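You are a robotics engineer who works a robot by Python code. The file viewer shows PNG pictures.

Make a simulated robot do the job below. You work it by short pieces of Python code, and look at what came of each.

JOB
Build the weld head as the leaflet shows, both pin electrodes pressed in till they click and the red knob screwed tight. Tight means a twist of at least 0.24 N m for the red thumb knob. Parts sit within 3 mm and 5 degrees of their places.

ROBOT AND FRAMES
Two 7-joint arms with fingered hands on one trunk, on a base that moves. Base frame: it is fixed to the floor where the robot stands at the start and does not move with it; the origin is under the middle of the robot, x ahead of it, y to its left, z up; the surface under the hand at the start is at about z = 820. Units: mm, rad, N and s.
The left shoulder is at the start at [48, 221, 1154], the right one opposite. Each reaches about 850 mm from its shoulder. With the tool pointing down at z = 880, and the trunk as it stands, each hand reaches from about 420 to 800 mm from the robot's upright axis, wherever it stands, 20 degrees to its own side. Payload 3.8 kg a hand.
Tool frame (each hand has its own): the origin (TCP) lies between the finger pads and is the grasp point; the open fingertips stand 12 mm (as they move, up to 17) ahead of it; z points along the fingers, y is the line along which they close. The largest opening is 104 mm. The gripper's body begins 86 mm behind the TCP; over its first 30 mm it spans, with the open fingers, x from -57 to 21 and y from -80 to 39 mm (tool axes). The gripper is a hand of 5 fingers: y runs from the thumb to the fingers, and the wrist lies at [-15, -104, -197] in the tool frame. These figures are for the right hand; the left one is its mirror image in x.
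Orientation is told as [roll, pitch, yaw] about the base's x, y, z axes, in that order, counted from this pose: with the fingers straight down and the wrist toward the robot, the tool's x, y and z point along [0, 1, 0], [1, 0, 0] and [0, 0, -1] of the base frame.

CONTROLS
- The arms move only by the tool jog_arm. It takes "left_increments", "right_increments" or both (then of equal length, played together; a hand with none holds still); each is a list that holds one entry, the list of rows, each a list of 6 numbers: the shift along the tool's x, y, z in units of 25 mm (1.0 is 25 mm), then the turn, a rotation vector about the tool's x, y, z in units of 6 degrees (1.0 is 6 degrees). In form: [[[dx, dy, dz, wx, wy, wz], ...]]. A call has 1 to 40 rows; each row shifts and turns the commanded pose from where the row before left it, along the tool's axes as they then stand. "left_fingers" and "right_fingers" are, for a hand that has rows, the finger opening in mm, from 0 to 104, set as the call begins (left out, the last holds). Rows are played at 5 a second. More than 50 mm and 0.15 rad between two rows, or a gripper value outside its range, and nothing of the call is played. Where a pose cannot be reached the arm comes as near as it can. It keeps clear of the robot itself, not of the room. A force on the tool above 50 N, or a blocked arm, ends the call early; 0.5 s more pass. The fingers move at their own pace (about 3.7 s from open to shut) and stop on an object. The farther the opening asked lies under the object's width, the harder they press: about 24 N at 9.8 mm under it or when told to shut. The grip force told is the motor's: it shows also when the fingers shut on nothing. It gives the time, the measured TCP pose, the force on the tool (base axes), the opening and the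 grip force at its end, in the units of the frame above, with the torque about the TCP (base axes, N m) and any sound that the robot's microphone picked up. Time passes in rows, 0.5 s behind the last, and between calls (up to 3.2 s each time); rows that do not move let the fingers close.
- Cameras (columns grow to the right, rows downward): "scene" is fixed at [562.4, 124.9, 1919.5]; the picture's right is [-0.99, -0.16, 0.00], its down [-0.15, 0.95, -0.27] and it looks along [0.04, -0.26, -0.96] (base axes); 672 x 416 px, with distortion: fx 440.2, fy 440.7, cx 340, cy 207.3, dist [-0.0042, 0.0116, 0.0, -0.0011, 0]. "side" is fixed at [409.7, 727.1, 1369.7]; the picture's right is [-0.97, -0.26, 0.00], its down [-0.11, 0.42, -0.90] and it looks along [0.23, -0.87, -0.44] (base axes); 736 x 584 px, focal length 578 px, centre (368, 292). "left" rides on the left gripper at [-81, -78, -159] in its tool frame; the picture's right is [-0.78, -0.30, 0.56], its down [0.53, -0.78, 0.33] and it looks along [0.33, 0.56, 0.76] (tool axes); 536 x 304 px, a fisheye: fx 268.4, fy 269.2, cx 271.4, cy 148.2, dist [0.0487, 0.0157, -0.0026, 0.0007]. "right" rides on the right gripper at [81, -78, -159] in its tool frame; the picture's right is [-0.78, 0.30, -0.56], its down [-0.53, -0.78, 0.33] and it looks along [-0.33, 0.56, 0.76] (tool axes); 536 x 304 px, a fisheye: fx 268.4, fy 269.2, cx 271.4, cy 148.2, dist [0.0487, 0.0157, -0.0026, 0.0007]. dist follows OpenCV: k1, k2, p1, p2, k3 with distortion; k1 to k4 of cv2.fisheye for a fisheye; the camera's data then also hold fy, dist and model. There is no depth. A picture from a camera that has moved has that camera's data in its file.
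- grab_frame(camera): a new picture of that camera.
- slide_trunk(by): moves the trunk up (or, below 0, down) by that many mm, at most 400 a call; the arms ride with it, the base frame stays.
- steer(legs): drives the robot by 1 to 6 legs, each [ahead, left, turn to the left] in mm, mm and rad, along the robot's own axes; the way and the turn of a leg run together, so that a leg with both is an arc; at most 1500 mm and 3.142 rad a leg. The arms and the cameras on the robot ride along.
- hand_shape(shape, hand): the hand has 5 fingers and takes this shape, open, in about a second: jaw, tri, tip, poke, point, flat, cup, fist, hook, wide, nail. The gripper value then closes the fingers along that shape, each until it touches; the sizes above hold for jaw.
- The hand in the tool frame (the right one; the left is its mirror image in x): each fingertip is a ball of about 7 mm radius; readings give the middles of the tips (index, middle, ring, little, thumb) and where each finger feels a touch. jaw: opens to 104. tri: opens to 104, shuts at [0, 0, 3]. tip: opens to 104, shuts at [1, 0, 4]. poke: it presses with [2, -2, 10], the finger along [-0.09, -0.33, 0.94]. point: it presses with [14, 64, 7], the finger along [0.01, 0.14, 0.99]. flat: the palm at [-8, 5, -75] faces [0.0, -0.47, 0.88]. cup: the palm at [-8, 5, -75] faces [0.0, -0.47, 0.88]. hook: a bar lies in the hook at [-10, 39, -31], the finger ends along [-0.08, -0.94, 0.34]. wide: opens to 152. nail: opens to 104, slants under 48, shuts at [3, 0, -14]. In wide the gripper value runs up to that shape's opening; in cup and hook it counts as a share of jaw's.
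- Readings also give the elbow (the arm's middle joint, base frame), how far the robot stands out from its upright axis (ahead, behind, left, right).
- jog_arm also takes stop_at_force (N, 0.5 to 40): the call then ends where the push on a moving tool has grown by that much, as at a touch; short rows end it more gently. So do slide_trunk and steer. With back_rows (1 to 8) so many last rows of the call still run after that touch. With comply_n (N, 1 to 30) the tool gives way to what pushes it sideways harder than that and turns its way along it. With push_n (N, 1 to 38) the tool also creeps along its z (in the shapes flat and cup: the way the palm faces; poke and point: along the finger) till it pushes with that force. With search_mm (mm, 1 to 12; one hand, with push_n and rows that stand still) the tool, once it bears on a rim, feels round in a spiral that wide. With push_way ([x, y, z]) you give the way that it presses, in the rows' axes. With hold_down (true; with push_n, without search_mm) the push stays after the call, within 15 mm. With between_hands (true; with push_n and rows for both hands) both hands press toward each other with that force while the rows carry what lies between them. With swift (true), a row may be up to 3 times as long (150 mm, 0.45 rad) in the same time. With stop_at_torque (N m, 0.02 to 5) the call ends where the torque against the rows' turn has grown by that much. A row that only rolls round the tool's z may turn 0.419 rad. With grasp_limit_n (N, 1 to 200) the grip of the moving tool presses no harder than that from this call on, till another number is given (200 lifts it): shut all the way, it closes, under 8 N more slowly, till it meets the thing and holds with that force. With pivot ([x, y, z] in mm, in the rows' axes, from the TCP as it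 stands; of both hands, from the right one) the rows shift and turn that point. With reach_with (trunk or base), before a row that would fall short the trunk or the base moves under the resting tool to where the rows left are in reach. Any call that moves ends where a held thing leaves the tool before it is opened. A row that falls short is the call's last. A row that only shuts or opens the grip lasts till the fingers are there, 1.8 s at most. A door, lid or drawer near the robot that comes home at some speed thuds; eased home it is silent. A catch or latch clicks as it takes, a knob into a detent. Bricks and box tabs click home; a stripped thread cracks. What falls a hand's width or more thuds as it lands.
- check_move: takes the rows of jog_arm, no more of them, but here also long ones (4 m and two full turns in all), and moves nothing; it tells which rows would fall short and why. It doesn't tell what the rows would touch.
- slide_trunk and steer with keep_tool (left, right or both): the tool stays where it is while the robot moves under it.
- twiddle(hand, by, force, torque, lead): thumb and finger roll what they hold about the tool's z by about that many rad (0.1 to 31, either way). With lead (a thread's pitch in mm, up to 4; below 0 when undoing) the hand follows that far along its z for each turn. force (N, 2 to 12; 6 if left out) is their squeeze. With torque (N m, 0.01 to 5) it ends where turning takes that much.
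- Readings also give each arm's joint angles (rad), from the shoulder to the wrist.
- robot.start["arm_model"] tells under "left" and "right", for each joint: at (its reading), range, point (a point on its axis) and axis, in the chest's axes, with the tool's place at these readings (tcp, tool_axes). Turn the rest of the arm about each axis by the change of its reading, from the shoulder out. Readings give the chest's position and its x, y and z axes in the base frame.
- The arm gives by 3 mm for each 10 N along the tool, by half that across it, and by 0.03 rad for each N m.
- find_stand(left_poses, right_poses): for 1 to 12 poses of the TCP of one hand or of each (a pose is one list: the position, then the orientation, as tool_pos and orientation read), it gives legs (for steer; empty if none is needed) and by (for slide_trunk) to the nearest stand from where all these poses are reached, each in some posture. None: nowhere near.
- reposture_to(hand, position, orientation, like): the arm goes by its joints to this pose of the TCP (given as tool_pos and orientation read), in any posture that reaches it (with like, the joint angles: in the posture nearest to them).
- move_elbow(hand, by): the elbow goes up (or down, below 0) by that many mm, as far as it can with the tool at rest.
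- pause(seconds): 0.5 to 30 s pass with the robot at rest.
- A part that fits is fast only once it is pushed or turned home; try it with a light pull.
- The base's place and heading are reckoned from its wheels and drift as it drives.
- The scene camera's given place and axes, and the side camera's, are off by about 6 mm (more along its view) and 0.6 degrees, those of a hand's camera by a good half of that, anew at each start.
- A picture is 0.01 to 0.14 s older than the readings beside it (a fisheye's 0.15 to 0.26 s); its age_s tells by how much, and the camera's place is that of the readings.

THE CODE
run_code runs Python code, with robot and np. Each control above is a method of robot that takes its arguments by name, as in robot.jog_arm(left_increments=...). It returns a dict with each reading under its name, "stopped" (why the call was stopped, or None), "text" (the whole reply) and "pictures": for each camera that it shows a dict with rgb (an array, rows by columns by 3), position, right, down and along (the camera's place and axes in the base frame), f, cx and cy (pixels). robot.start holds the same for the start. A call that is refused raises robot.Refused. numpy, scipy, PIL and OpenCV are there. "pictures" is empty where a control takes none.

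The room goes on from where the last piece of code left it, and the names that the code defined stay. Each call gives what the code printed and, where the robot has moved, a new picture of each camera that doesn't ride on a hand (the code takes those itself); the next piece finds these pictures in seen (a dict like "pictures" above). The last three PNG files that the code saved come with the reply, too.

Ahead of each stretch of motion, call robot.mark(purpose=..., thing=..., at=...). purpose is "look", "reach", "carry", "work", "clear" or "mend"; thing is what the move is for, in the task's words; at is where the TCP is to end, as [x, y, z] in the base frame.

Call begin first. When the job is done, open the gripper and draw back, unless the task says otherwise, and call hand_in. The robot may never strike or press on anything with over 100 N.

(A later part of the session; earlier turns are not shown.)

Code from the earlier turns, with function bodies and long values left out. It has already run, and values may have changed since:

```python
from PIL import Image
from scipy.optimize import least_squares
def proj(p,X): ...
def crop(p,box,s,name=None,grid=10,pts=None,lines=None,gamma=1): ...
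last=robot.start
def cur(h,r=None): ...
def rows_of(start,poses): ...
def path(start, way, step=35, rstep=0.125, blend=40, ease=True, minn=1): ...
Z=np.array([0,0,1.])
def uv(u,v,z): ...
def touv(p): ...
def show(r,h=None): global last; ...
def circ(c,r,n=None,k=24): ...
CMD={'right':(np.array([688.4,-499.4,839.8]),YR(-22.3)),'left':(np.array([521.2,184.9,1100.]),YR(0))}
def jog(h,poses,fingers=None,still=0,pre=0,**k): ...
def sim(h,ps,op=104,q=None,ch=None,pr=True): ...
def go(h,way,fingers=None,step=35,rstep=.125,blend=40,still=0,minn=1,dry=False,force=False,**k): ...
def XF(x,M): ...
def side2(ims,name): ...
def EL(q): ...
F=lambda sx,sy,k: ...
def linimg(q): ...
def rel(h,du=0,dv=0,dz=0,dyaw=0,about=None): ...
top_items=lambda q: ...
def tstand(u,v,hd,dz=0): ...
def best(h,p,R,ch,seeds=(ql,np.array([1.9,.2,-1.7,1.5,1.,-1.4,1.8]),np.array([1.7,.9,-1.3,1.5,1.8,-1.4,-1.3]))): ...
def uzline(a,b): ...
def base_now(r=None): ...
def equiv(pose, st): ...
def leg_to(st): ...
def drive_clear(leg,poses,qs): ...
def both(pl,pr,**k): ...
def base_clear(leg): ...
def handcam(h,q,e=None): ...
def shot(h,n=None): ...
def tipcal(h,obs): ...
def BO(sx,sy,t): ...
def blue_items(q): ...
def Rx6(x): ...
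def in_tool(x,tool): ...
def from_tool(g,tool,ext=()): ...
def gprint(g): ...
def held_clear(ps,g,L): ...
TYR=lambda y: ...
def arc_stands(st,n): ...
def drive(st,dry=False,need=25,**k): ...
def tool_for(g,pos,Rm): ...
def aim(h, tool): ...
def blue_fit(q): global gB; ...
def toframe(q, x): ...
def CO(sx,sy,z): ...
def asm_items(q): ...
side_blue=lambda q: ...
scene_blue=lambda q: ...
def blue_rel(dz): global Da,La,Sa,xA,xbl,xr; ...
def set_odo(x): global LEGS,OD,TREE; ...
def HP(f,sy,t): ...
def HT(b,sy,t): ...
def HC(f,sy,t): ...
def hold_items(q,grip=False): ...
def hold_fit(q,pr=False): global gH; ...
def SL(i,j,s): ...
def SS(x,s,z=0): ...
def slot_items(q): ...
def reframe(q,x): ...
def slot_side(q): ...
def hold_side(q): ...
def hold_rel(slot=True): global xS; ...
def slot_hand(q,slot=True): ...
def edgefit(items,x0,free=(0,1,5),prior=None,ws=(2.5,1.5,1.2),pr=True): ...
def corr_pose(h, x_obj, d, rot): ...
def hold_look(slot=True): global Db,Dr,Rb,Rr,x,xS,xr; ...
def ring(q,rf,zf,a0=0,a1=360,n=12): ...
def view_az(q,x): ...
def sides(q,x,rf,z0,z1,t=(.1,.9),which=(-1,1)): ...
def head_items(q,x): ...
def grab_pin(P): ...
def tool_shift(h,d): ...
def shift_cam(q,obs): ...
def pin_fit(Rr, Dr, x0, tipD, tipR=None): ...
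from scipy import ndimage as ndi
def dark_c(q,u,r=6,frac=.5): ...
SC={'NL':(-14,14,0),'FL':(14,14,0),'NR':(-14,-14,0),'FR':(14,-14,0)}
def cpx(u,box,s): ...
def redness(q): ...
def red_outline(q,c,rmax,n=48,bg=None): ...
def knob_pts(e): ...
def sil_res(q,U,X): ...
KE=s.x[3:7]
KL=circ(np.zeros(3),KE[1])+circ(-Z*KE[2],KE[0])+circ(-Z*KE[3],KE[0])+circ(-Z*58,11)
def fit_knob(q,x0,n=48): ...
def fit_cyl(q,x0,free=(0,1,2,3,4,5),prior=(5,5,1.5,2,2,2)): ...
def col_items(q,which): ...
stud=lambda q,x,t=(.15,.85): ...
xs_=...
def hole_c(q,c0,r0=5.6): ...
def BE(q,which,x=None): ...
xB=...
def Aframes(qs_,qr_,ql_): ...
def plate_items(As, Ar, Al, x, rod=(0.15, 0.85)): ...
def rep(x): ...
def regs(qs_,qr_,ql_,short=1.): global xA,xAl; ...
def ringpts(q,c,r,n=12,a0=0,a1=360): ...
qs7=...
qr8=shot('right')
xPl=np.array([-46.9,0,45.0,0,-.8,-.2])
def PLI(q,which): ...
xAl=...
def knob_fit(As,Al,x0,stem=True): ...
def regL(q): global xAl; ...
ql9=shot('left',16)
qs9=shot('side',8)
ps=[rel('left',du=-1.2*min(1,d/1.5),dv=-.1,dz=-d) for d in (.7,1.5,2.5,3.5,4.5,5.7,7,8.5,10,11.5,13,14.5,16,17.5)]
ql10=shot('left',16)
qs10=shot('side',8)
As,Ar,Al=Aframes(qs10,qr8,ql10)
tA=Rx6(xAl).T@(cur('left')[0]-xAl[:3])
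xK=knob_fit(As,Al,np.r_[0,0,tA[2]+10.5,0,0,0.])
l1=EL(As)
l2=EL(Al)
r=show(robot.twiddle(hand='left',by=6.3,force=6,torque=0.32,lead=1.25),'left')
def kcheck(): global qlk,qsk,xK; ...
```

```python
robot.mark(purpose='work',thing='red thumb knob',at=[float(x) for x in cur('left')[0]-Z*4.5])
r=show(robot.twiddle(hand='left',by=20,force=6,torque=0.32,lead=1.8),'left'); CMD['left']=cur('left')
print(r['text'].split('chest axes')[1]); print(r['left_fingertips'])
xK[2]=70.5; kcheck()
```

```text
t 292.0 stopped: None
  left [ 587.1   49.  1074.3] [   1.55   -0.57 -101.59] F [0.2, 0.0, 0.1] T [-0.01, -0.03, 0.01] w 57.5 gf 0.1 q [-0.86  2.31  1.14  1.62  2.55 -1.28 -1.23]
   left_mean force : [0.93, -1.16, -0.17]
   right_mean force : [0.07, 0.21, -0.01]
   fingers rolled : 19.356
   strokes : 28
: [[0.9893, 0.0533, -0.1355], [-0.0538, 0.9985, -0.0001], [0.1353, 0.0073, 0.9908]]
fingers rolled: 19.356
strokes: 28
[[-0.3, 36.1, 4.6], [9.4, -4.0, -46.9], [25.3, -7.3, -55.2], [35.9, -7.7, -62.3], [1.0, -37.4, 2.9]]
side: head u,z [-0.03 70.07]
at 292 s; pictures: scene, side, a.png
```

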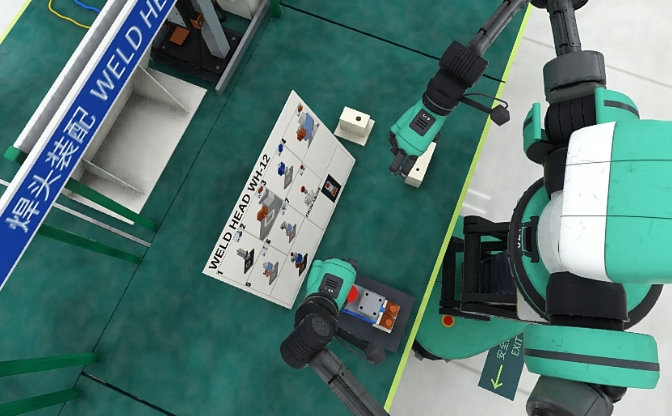

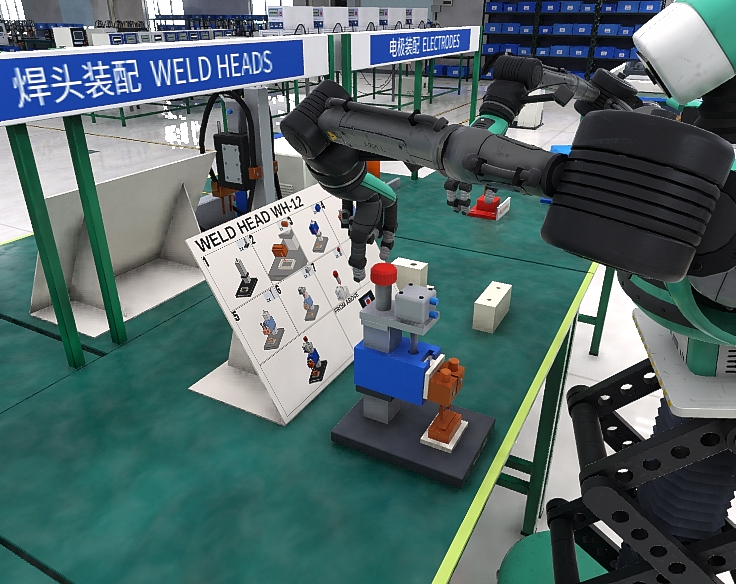

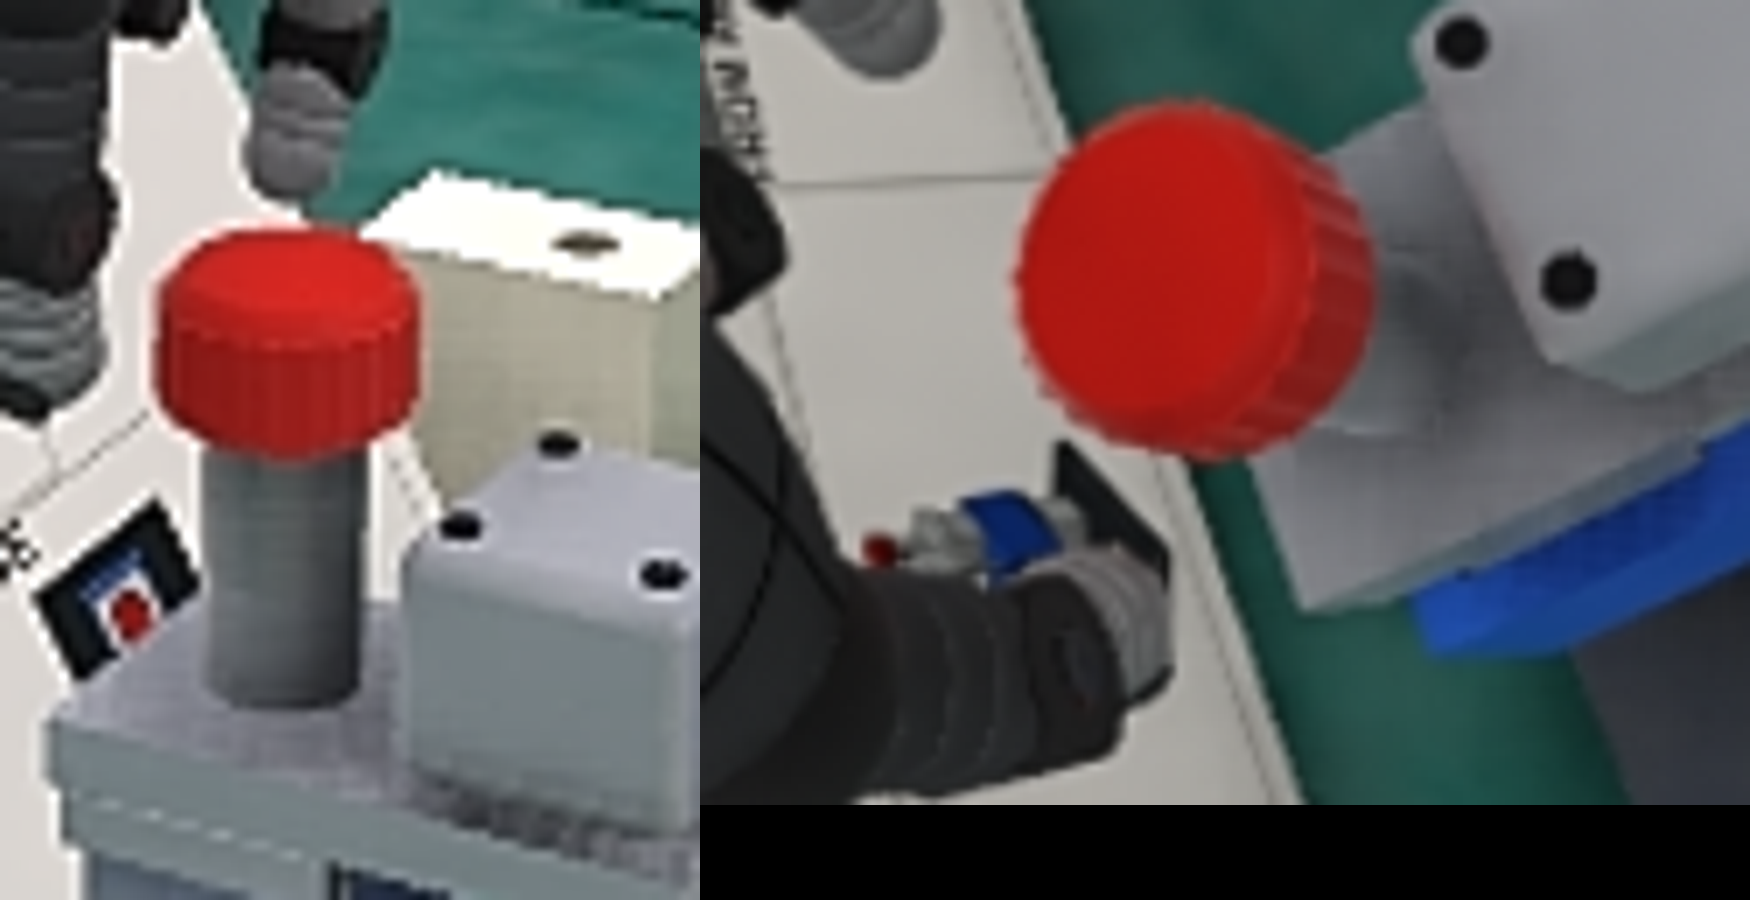

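```python
print(r['text']); print([k for k in r])
print(touv(cur('left')[0]),touv(xAl[:3]))
crop(qlk,(0,0,536,304),2.5,'b.png',grid=0,gamma=.85)
side2([crop(qs7,(325,255,505,490),4.5,grid=0),crop(qsk,(325,255,505,490),4.5,grid=0)],'a.png')
```

```text
time_s: 292.0
left_tool_pos: [587.1, 49.0, 1074.3]
left_orientation: [0.027, -0.01, -1.773]
left_wrist_force: [0.2, 0.0, 0.1]
left_mean force: [0.93, -1.16, -0.17]
left_wrist_torque: [-0.01, -0.03, 0.01]
left_grip_width: 57.5
left_gripper_force: 0.1
left_shape: tip
left_fingertips: [[-0.3, 36.1, 4.6], [9.4, -4.0, -46.9], [25.3, -7.3, -55.2], [35.9, -7.7, -62.3], [1.0, -37.4, 2.9]]
left_joint angles: [-0.857, 2.314, 1.136, 1.618, 2.55, -1.279, -1.225]
left_elbow: [339.8, 327.1, 1260.5]
right_tool_pos: [481.2, -225.9, 1082.2]
right_orientation: [0.007, -0.005, 1.0]
right_wrist_force: [-0.7, -0.6, -0.1]
right_mean force: [0.07, 0.21, -0.01]
right_wrist_torque: [-0.01, 0.01, -0.01]
right_grip_width: 58.0
right_gripper_force: 0.1
right_shape: tri
right_fingertips: [[9.2, 35.7, 4.0], [-8.9, 36.4, 4.5], [-24.1, -7.5, -56.0], [-36.5, -7.9, -62.0], [0.6, -37.0, 3.0]]
right_joint angles: [2.574, 1.368, -1.984, 2.4, 1.955, -1.096, 0.098]
right_elbow: [263.0, -597.0, 1207.3]
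trunk travel left (down, up): [-229.0, 227.0]
robot x, y, heading: [127.9, -101.4, 0.049]
stands out: [560.0, 335.0, 495.0, 570.0]
chest position: [135.4, -100.9, 1158.0]
chest axes: [[0.9893, 0.0533, -0.1355], [-0.0538, 0.9985, -0.0001], [0.1353, 0.0073, 0.9908]]
fingers rolled: 19.356
strokes: 28
['stopped', 'text', 'time_s', 'left_tool_pos', 'left_orientation', 'left_wrist_force', 'left_mean force', 'left_wrist_torque', 'left_grip_width', 'left_gripper_force', 'left_shape', 'left_fingertips', 'left_joint angles', 'left_elbow', 'right_tool_pos', 'right_orientation', 'right_wrist_force', 'right_mean force', 'right_wrist_torque', 'right_grip_width', 'right_gripper_force', 'right_shape', 'right_fingertips', 'right_joint angles', 'right_elbow', 'trunk travel left (down, up)', 'robot x, y, heading', 'stands out', 'chest position', 'chest axes', 'fingers rolled', 'strokes', 'pictures']
[ 560.4   181.77 1074.3 ] [ 538.52  189.88 1008.59]
at 292 s; pictures: b.png, a.png
```

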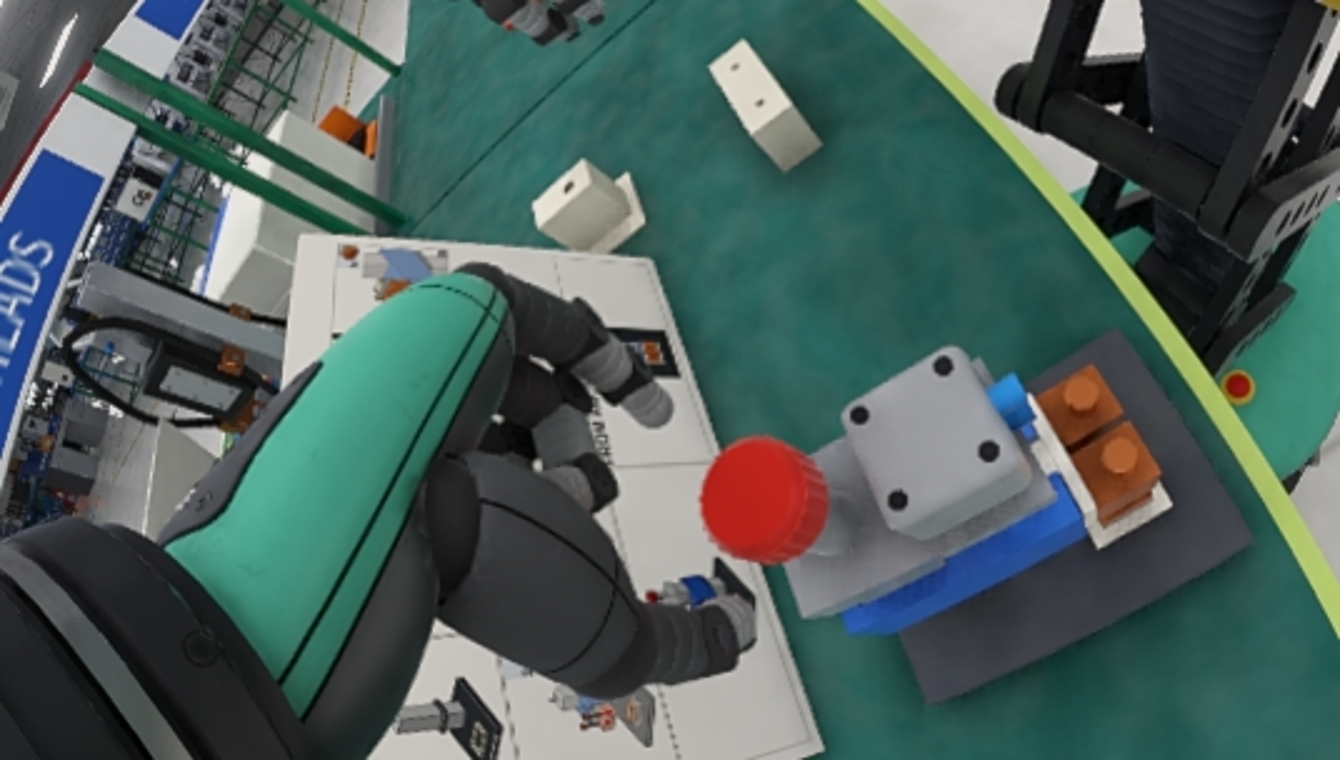

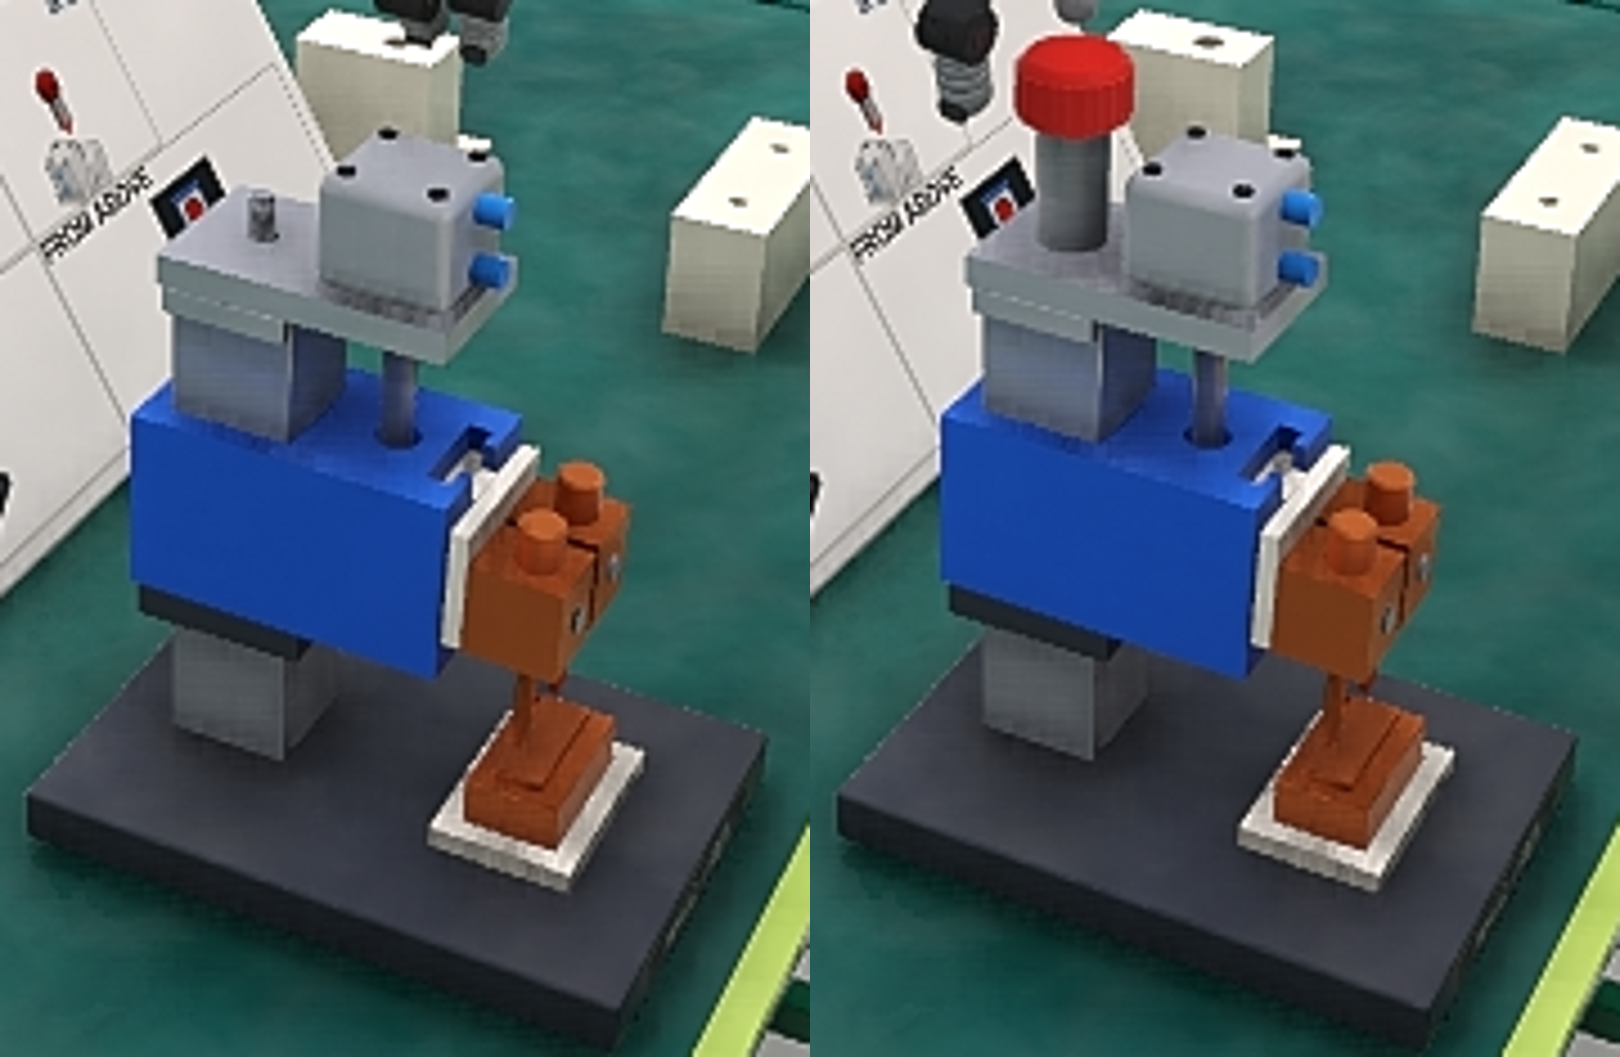

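```python
KT=fit_knob(qlk,np.r_[xAl[:2],1076.8]); print(KT,touv(KT))
RT=TYR(-58); PT=(np.r_[(KT[:2]*.6+np.array([568.3,62.6])*.4),1068.6]-RT@np.array([0,.6,0]),RT)
robot.mark(purpose='reach',thing='red thumb knob',at=[float(x) for x in PT[0]])
r=show(robot.hand_shape(shape='tri',hand='left'),'left'); CMD['left']=cur('left')
r=go('left',[PT],fingers=48,step=6,rstep=.1,still=2)
print(r['left_fingertips'])
qlk=shot('left',16); qsk=shot('side',8)
KT=fit_knob(qlk,KT); pL,RL=cur('left'); print(KT,'in tool',RL.T@(KT-pL))
tips=pL+np.array(last['left_fingertips'])@RL.T; KWs=XF(xs_,(0,-.5,70.1))
side2([crop(qlk,(220,130,340,260),6,grid=0,gamma=.7,lines=[(a+KT,b+KT) for a,b in KL]+sum([circ(t,7,t-qlk['position']) for t in tips[[0,1,4]]],[])),
crop(qsk,(335,215,435,345),6,grid=0,gamma=.7,lines=[(a+KWs,b+KWs) for a,b in KL]+sum([circ(t+KWs-KT,7,t-qsk['position']) for t in tips[[0,1,4]]],[]))],'a.png')
```

```text
[ 569.11   61.72 1076.8 ] [ 539.98  190.05 1076.8 ]
t 292.9 stopped: None
  left [ 587.1   48.9 1074.3] [   1.55   -0.57 -101.76] F [0.7, 0.2, -0.3] T [-0.02, -0.01, 0.01] w 95.5 gf 0.0 q [-0.86  2.31  1.14  1.62  2.55 -1.28 -1.23]
t 294.9 stopped: None
  left [ 569.7   63.4 1066.7] [  0.23  -0.23 -71.33] F [0.0, 0.3, -1.2] T [0.01, 0.0, 0.03] w 48.3 gf 0.1 q [-0.64  2.13  0.96  1.92  2.34 -0.98 -0.64]
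   left_mean force : [0.13, -0.64, -0.3]
   right_mean force : [-0.19, -0.15, -0.22]
   left joints allow a turn about the tool's z of : [1.571, -2.443]
   meas-cmd [ 1.11  0.76 -1.9 ] [-0.14 -0.29 -0.13]
[[-9.0, 30.7, 4.4], [8.9, 30.9, 2.7], [25.3, -7.3, -55.2], [35.9, -7.7, -62.3], [0.3, -31.7, 2.8]]
[ 567.72   64.09 1076.8 ] in tool [ -1.61  -1.24 -10.11]
at 295 s; pictures: scene, side, a.png
```

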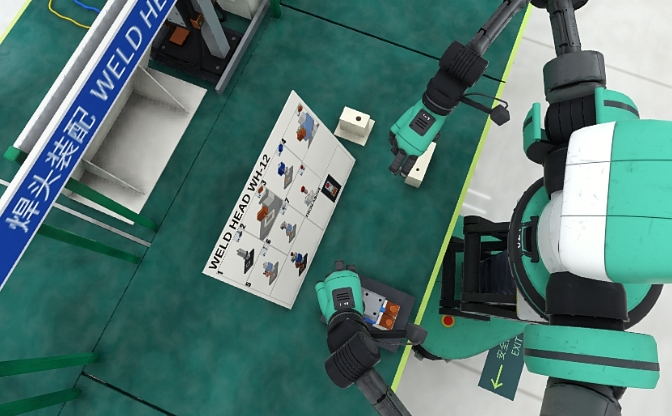

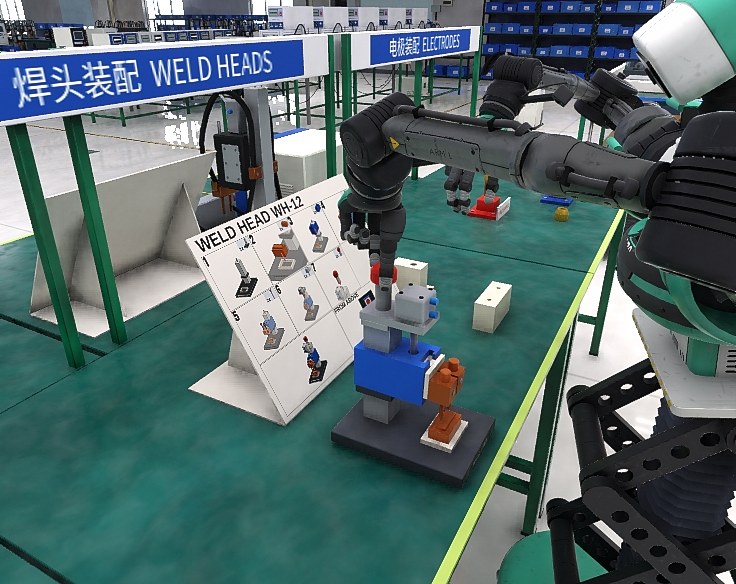

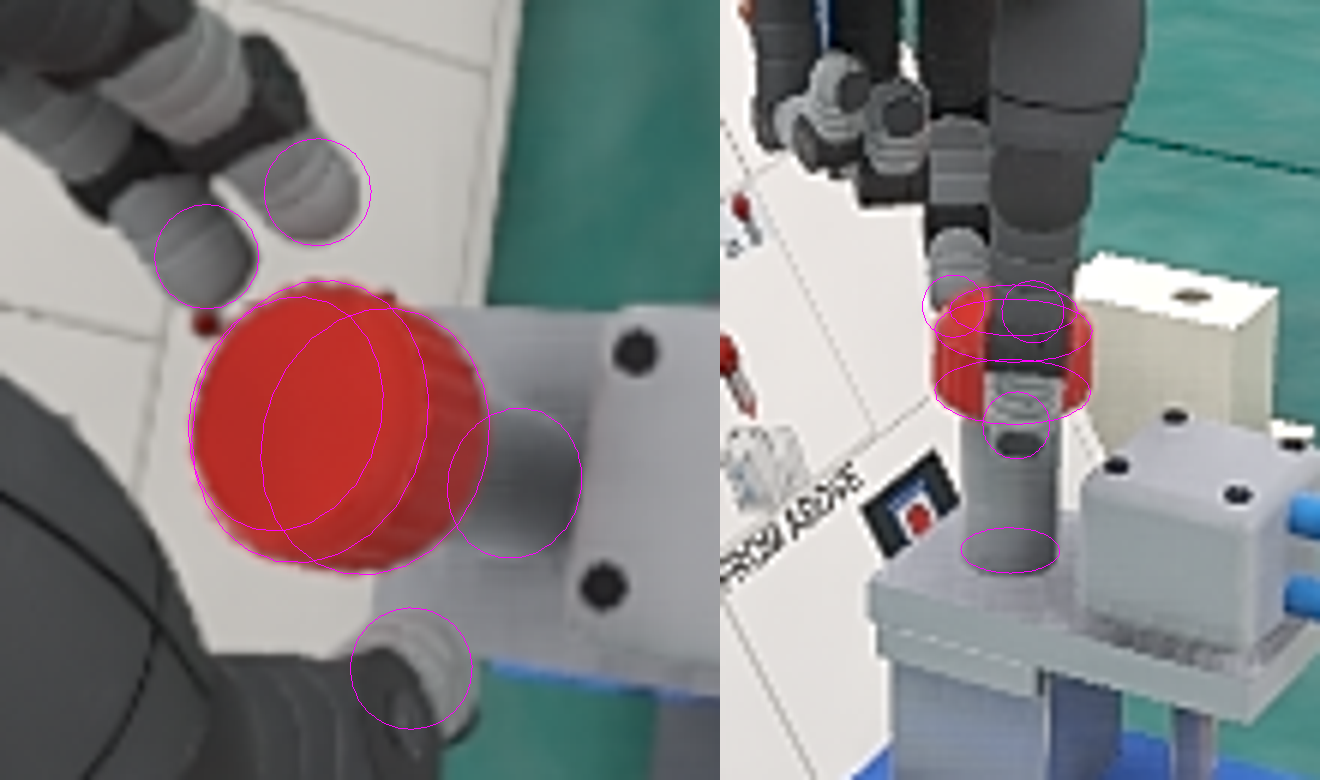

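```python
T=tool_shift('left',(-1.2,-1.3,-1.0))
robot.mark(purpose='work',thing='red thumb knob',at=[float(x) for x in T[0]])
r=jog('left',[T],fingers=0,still=5,grasp_limit_n=200)
print(r['left_fingertips'])
```

```text
t 296.6 stopped: None
  left [ 567.7   64.  1069.7] [  0.23  -0.11 -71.33] F [-0.4, -0.7, 0.3] T [-0.03, -0.03, 0.01] w 29.3 gf 13.9 q [-0.63  2.13  0.96  1.93  2.34 -0.99 -0.64]
   left_mean force : [0.45, -0.6, 0.19]
   left_touch : [[-6.9, 16.9, 4.2], [6.9, 18.2, 3.0], None, None, [0.4, -14.5, 3.5]]
   right_mean force : [0.12, 0.0, 0.04]
   left joints allow a turn about the tool's z of : [1.571, -2.443]
   meas-cmd [0.66 0.51 0.1 ] [-0.03 -0.25 -0.13]
[[-9.4, 22.6, 4.5], [9.5, 23.2, 2.9], [24.8, -6.4, -55.9], [35.9, -7.7, -62.3], [0.8, -20.3, 2.9]]
at 297 s; pictures: scene, side
```

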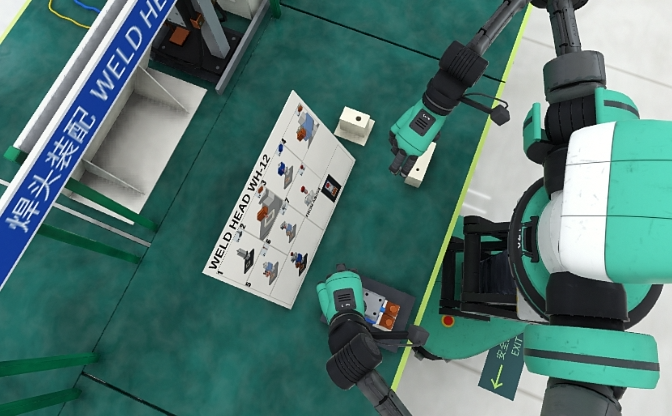

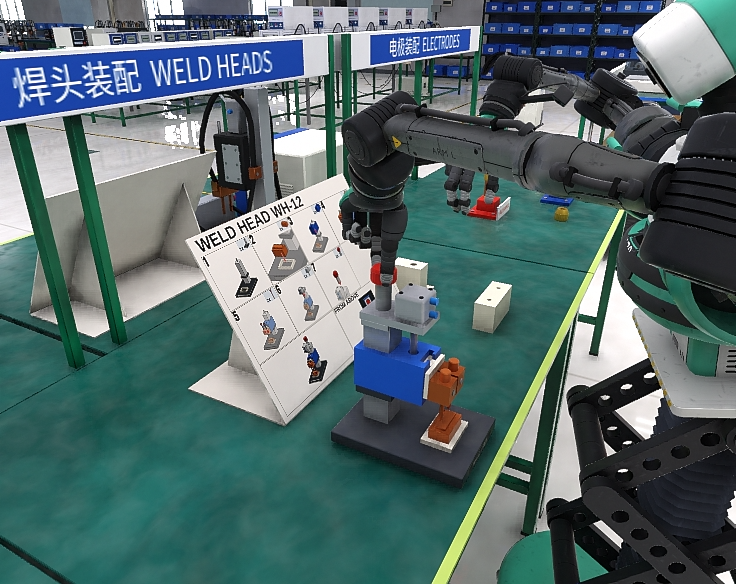

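```python
qk0=shot('left',16); qsk0=shot('side',8)
pL,RL=cur('left'); kc=pL+RL@np.array([0,1.8,0])
ps=[rel('left',dyaw=-a,about=kc) for a in np.arange(2,25,2)]
robot.mark(purpose='work',thing='red thumb knob',at=[float(x) for x in ps[-1][0]])
r=jog('left',ps,pre=1,stop_at_torque=0.32)
print(r['left_fingertips']); print(r['text'].split('chest axes')[1])
qk1=shot('left',16); qsk1=shot('side',8)
side2([crop(qk0,(220,130,340,260),6,grid=0,gamma=.8),crop(qk1,(220,130,340,260),6,grid=0,gamma=.8)],'a.png')
```

```text
t 299.4 stopped: stopped in row 9 (left hand): the torque grew by the amount asked; the commanded pose is now the measured one
  left [ 569.    64.5 1070. ] [  0.29  -0.11 -84.74] F [2.1, 0.1, 2.3] T [-0.05, 0.0, 0.28] w 24.7 gf 23.6 q [-0.73  2.17  1.03  1.82  2.45 -1.11 -0.92]
   left_touch : [[-6.3, 17.3, 4.7], [7.5, 16.5, 2.8], None, None, [-2.8, -14.4, 2.9]]
   left joints allow a turn about the tool's z of : [1.222, -2.618]
   stopped in row 9 (left hand) : the torque grew by the amount asked; the commanded pose is now the measured one
   meas-cmd [0. 0. 0.] [0. 0. 0.]
[[-9.0, 22.0, 3.9], [8.9, 21.1, 3.0], [24.9, -3.9, -65.9], [36.9, -6.1, -71.2], [-3.3, -17.3, 2.2]]
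: [[0.9893, 0.0535, -0.1357], [-0.054, 0.9985, 0.0], [0.1355, 0.0073, 0.9908]]
stopped in row 9 (left hand): the torque grew by the amount asked; the commanded pose is now the measured one
at 299 s; pictures: scene, side, a.png
```

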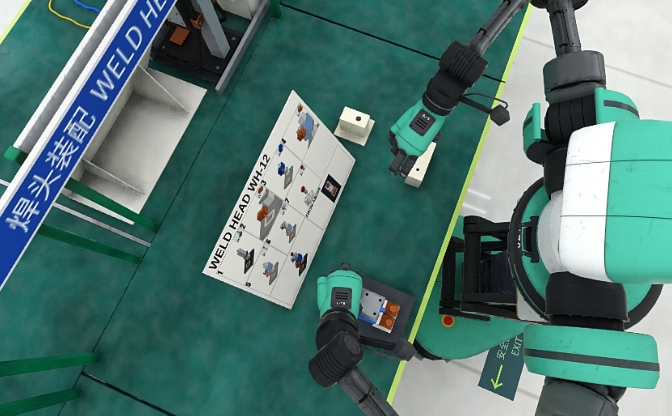

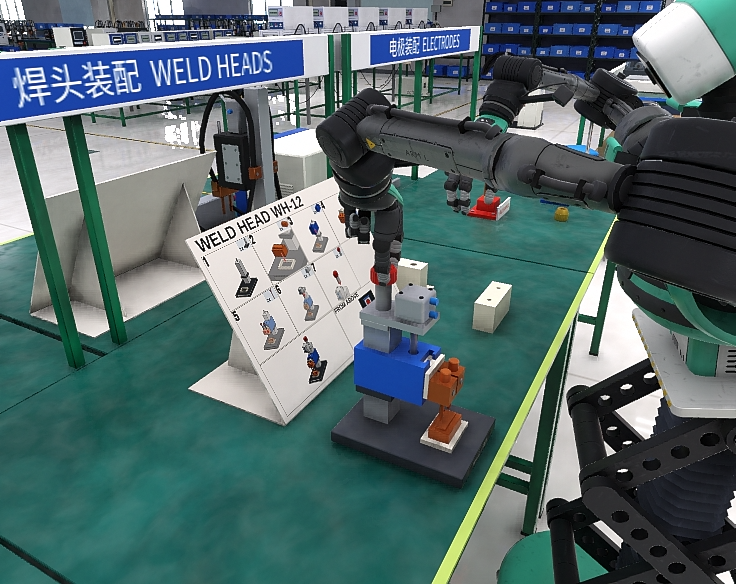

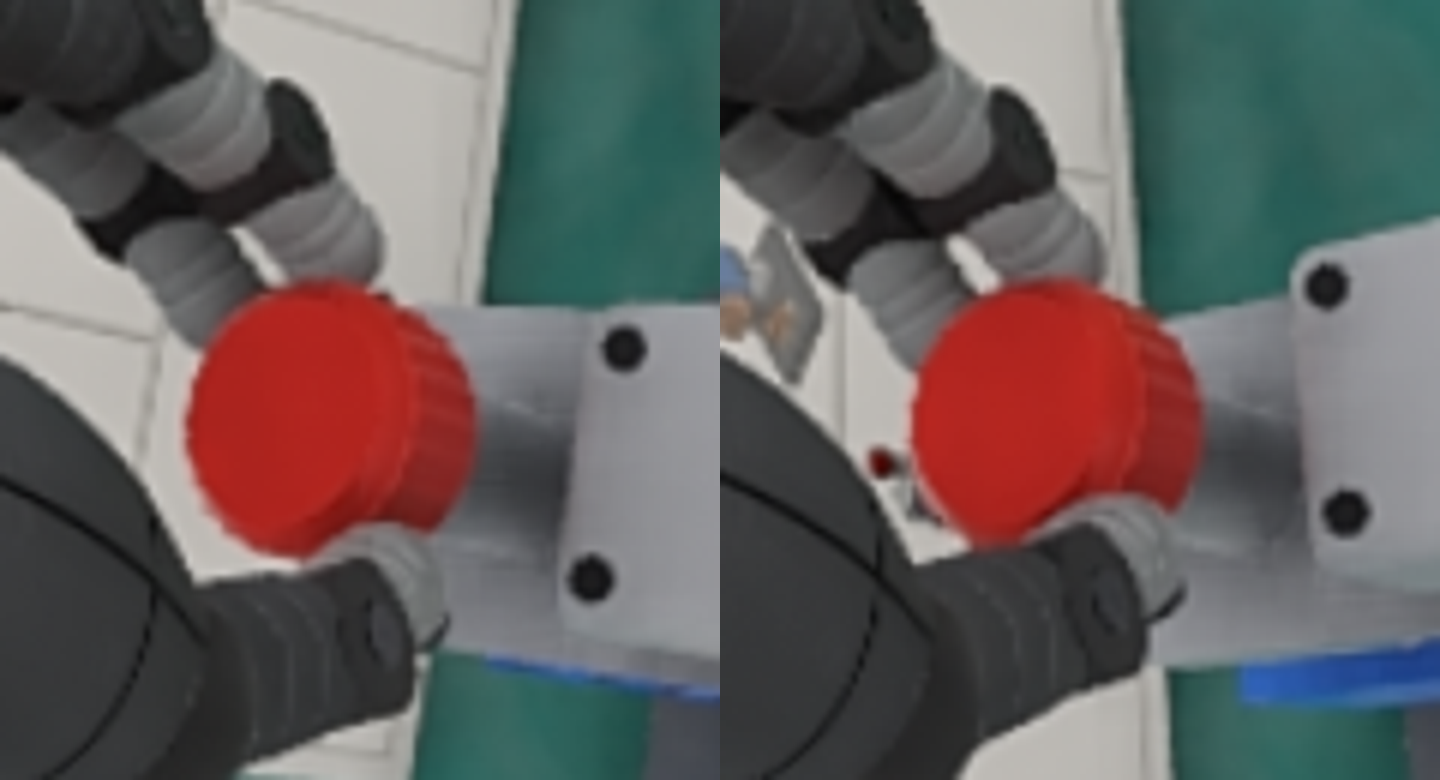

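```python
pL,RL=cur('left'); kc=pL+RL@np.array([0,1.8,0])
ps=[rel('left',dyaw=-a,about=kc) for a in (1.5,3,4.2,5.2)]
robot.mark(purpose='work',thing='red thumb knob',at=[float(x) for x in ps[-1][0]])
r=jog('left',ps,stop_at_torque=0.13)
print(r['left_fingertips']); print(r['text'].split('chest axes')[1])
qk2=shot('left',16)
def unwrap(q):
    K=fit_knob(q,KT); an=np.radians(np.arange(100,220,.25)); zs=np.arange(-17,-8,.5)
    X=K+np.array([[17.2*np.cos(a),17.2*np.sin(a),z] for z in zs for a in an]); U=proj(q,X)
    v=ndi.map_coordinates(np.asarray(q['rgb'],float).sum(2),[U[:,1],U[:,0]],order=3).reshape(len(zs),-1).mean(0)
    return v-ndi.gaussian_filter1d(v,24)
im=np.concatenate([np.tile(np.clip(128+unwrap(q)*12,0,255),(40,1)) for q in (qlk,qk0,qk1,qk2)])
Image.fromarray(im.astype(np.uint8)).resize((1440,480)).save('a.png')
```

```text
t 300.7 stopped: None
  left [ 568.8   64.8 1070. ] [  0.17  -0.23 -89.44] F [0.4, -2.2, 0.1] T [-0.04, -0.01, 0.39] w 24.7 gf 23.9 q [-0.76  2.19  1.06  1.78  2.48 -1.16 -1.01]
   left_touch : [[-7.6, 16.6, 4.5], [7.9, 17.4, 2.4], None, None, [-2.4, -13.5, 2.2]]
   left joints allow a turn about the tool's z of : [1.222, -2.793]
   meas-cmd [-0.36  0.29  0.  ] [-0.12  0.11  0.5 ]
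[[-9.0, 22.0, 3.9], [10.3, 20.8, 3.8], [24.9, -3.9, -65.9], [36.9, -6.1, -71.2], [-2.2, -17.6, 1.9]]
: [[0.9893, 0.0534, -0.1355], [-0.0538, 0.9985, 0.0006], [0.1353, 0.0067, 0.9908]]
at 301 s; pictures: scene, side, a.png
```

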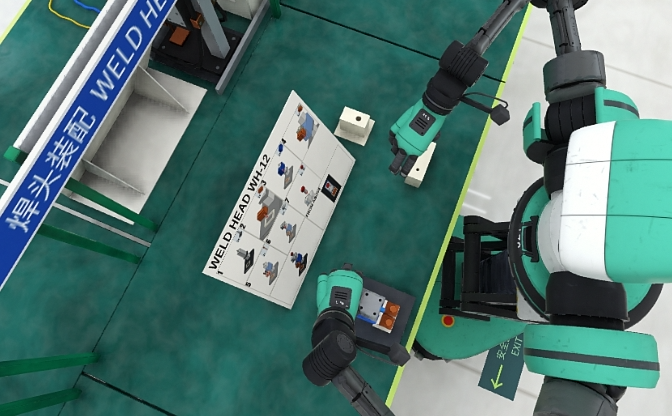

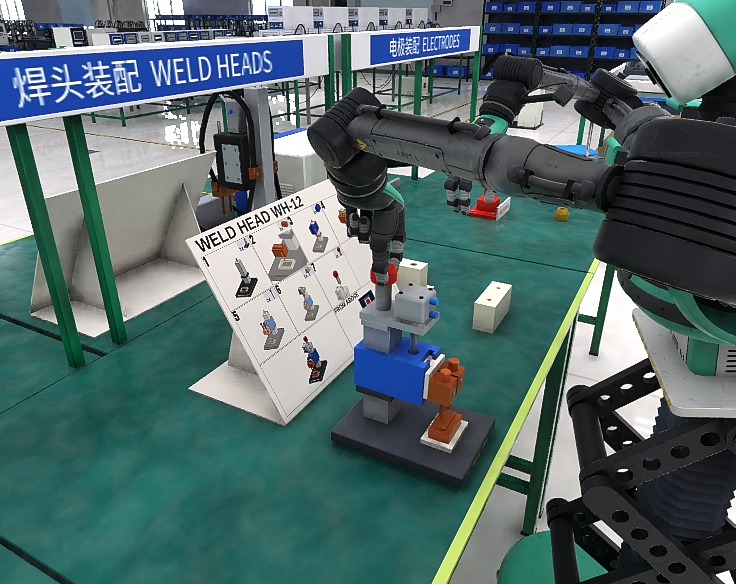

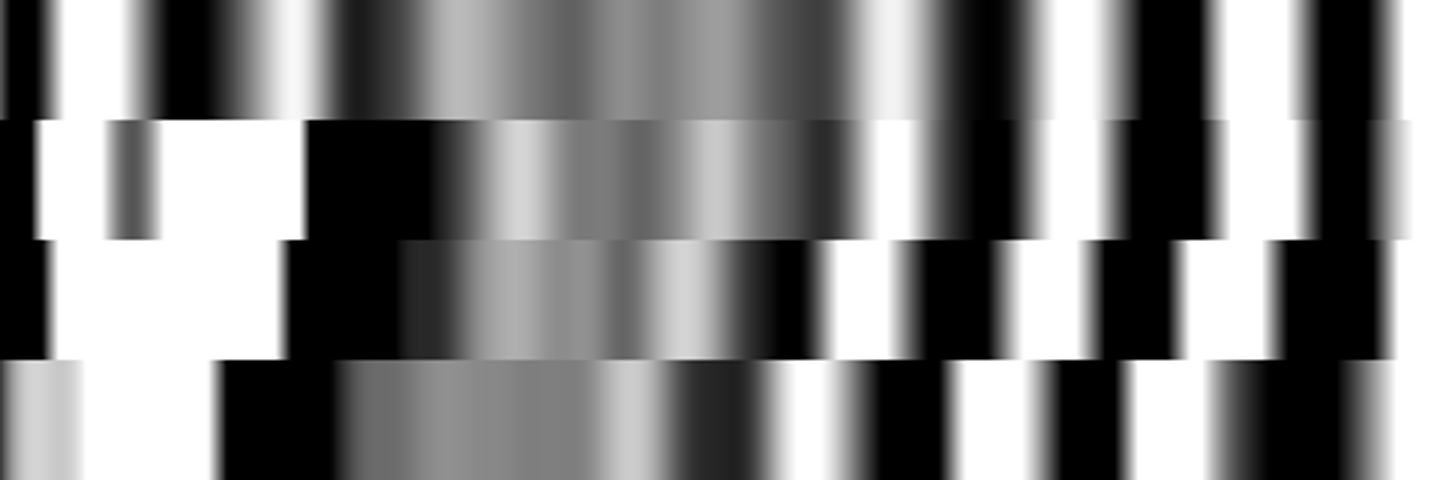

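```python
way=[rel('left',dz=45),(uv(590,345,1135),TYR(-60))]
robot.mark(purpose='clear',thing='red thumb knob',at=[float(x) for x in way[-1][0]])
ps=path(CMD['left'],way,30,.1,15); sim('left',ps,60); print(robot.check_move(left_increments=[rows_of(CMD['left'],ps)])['text'].split('\n')[0])
r=go('left',way,fingers=60,step=30,rstep=.1,blend=15,pre=4,still=1)
qsf=shot('side',8); qcf=shot('scene',8); qrf=shot('right')
crop(qsf,(325,250,505,490),5,'a.png',grid=0)
crop(qcf,(310,255,425,360),8,'b.png',grid=0)
crop(qrf,(0,0,536,304),2.5,'c.png',grid=0)
```

```text
sim 9 rows {'leaflet': 177, 'column': 46, 'cyl': 411, 'pins': 354, 'knob': 224, 'sign': 345, 'blue': 107, 'holder': 136, 'table': 244} err 0.0 q [-0.75  2.24  1.05  1.24  2.51 -1.42 -1.07]
every row is in reach
t 304.8 stopped: None
  left [ 651.6  199.1 1133.9] [  0.06  -0.17 -73.68] F [-0.7, -0.5, -0.6] T [0.03, 0.02, -0.03] w 60.4 gf 0.0 q [-0.75  2.24  1.04  1.25  2.51 -1.41 -1.07]
   left joints allow a turn about the tool's z of : [0.698, -2.793]
   meas-cmd [-1.59 -2.06 -1.1 ] [-0.15 -0.1  -0.48]
at 305 s; pictures: scene, side, a.png, b.png, c.png
```

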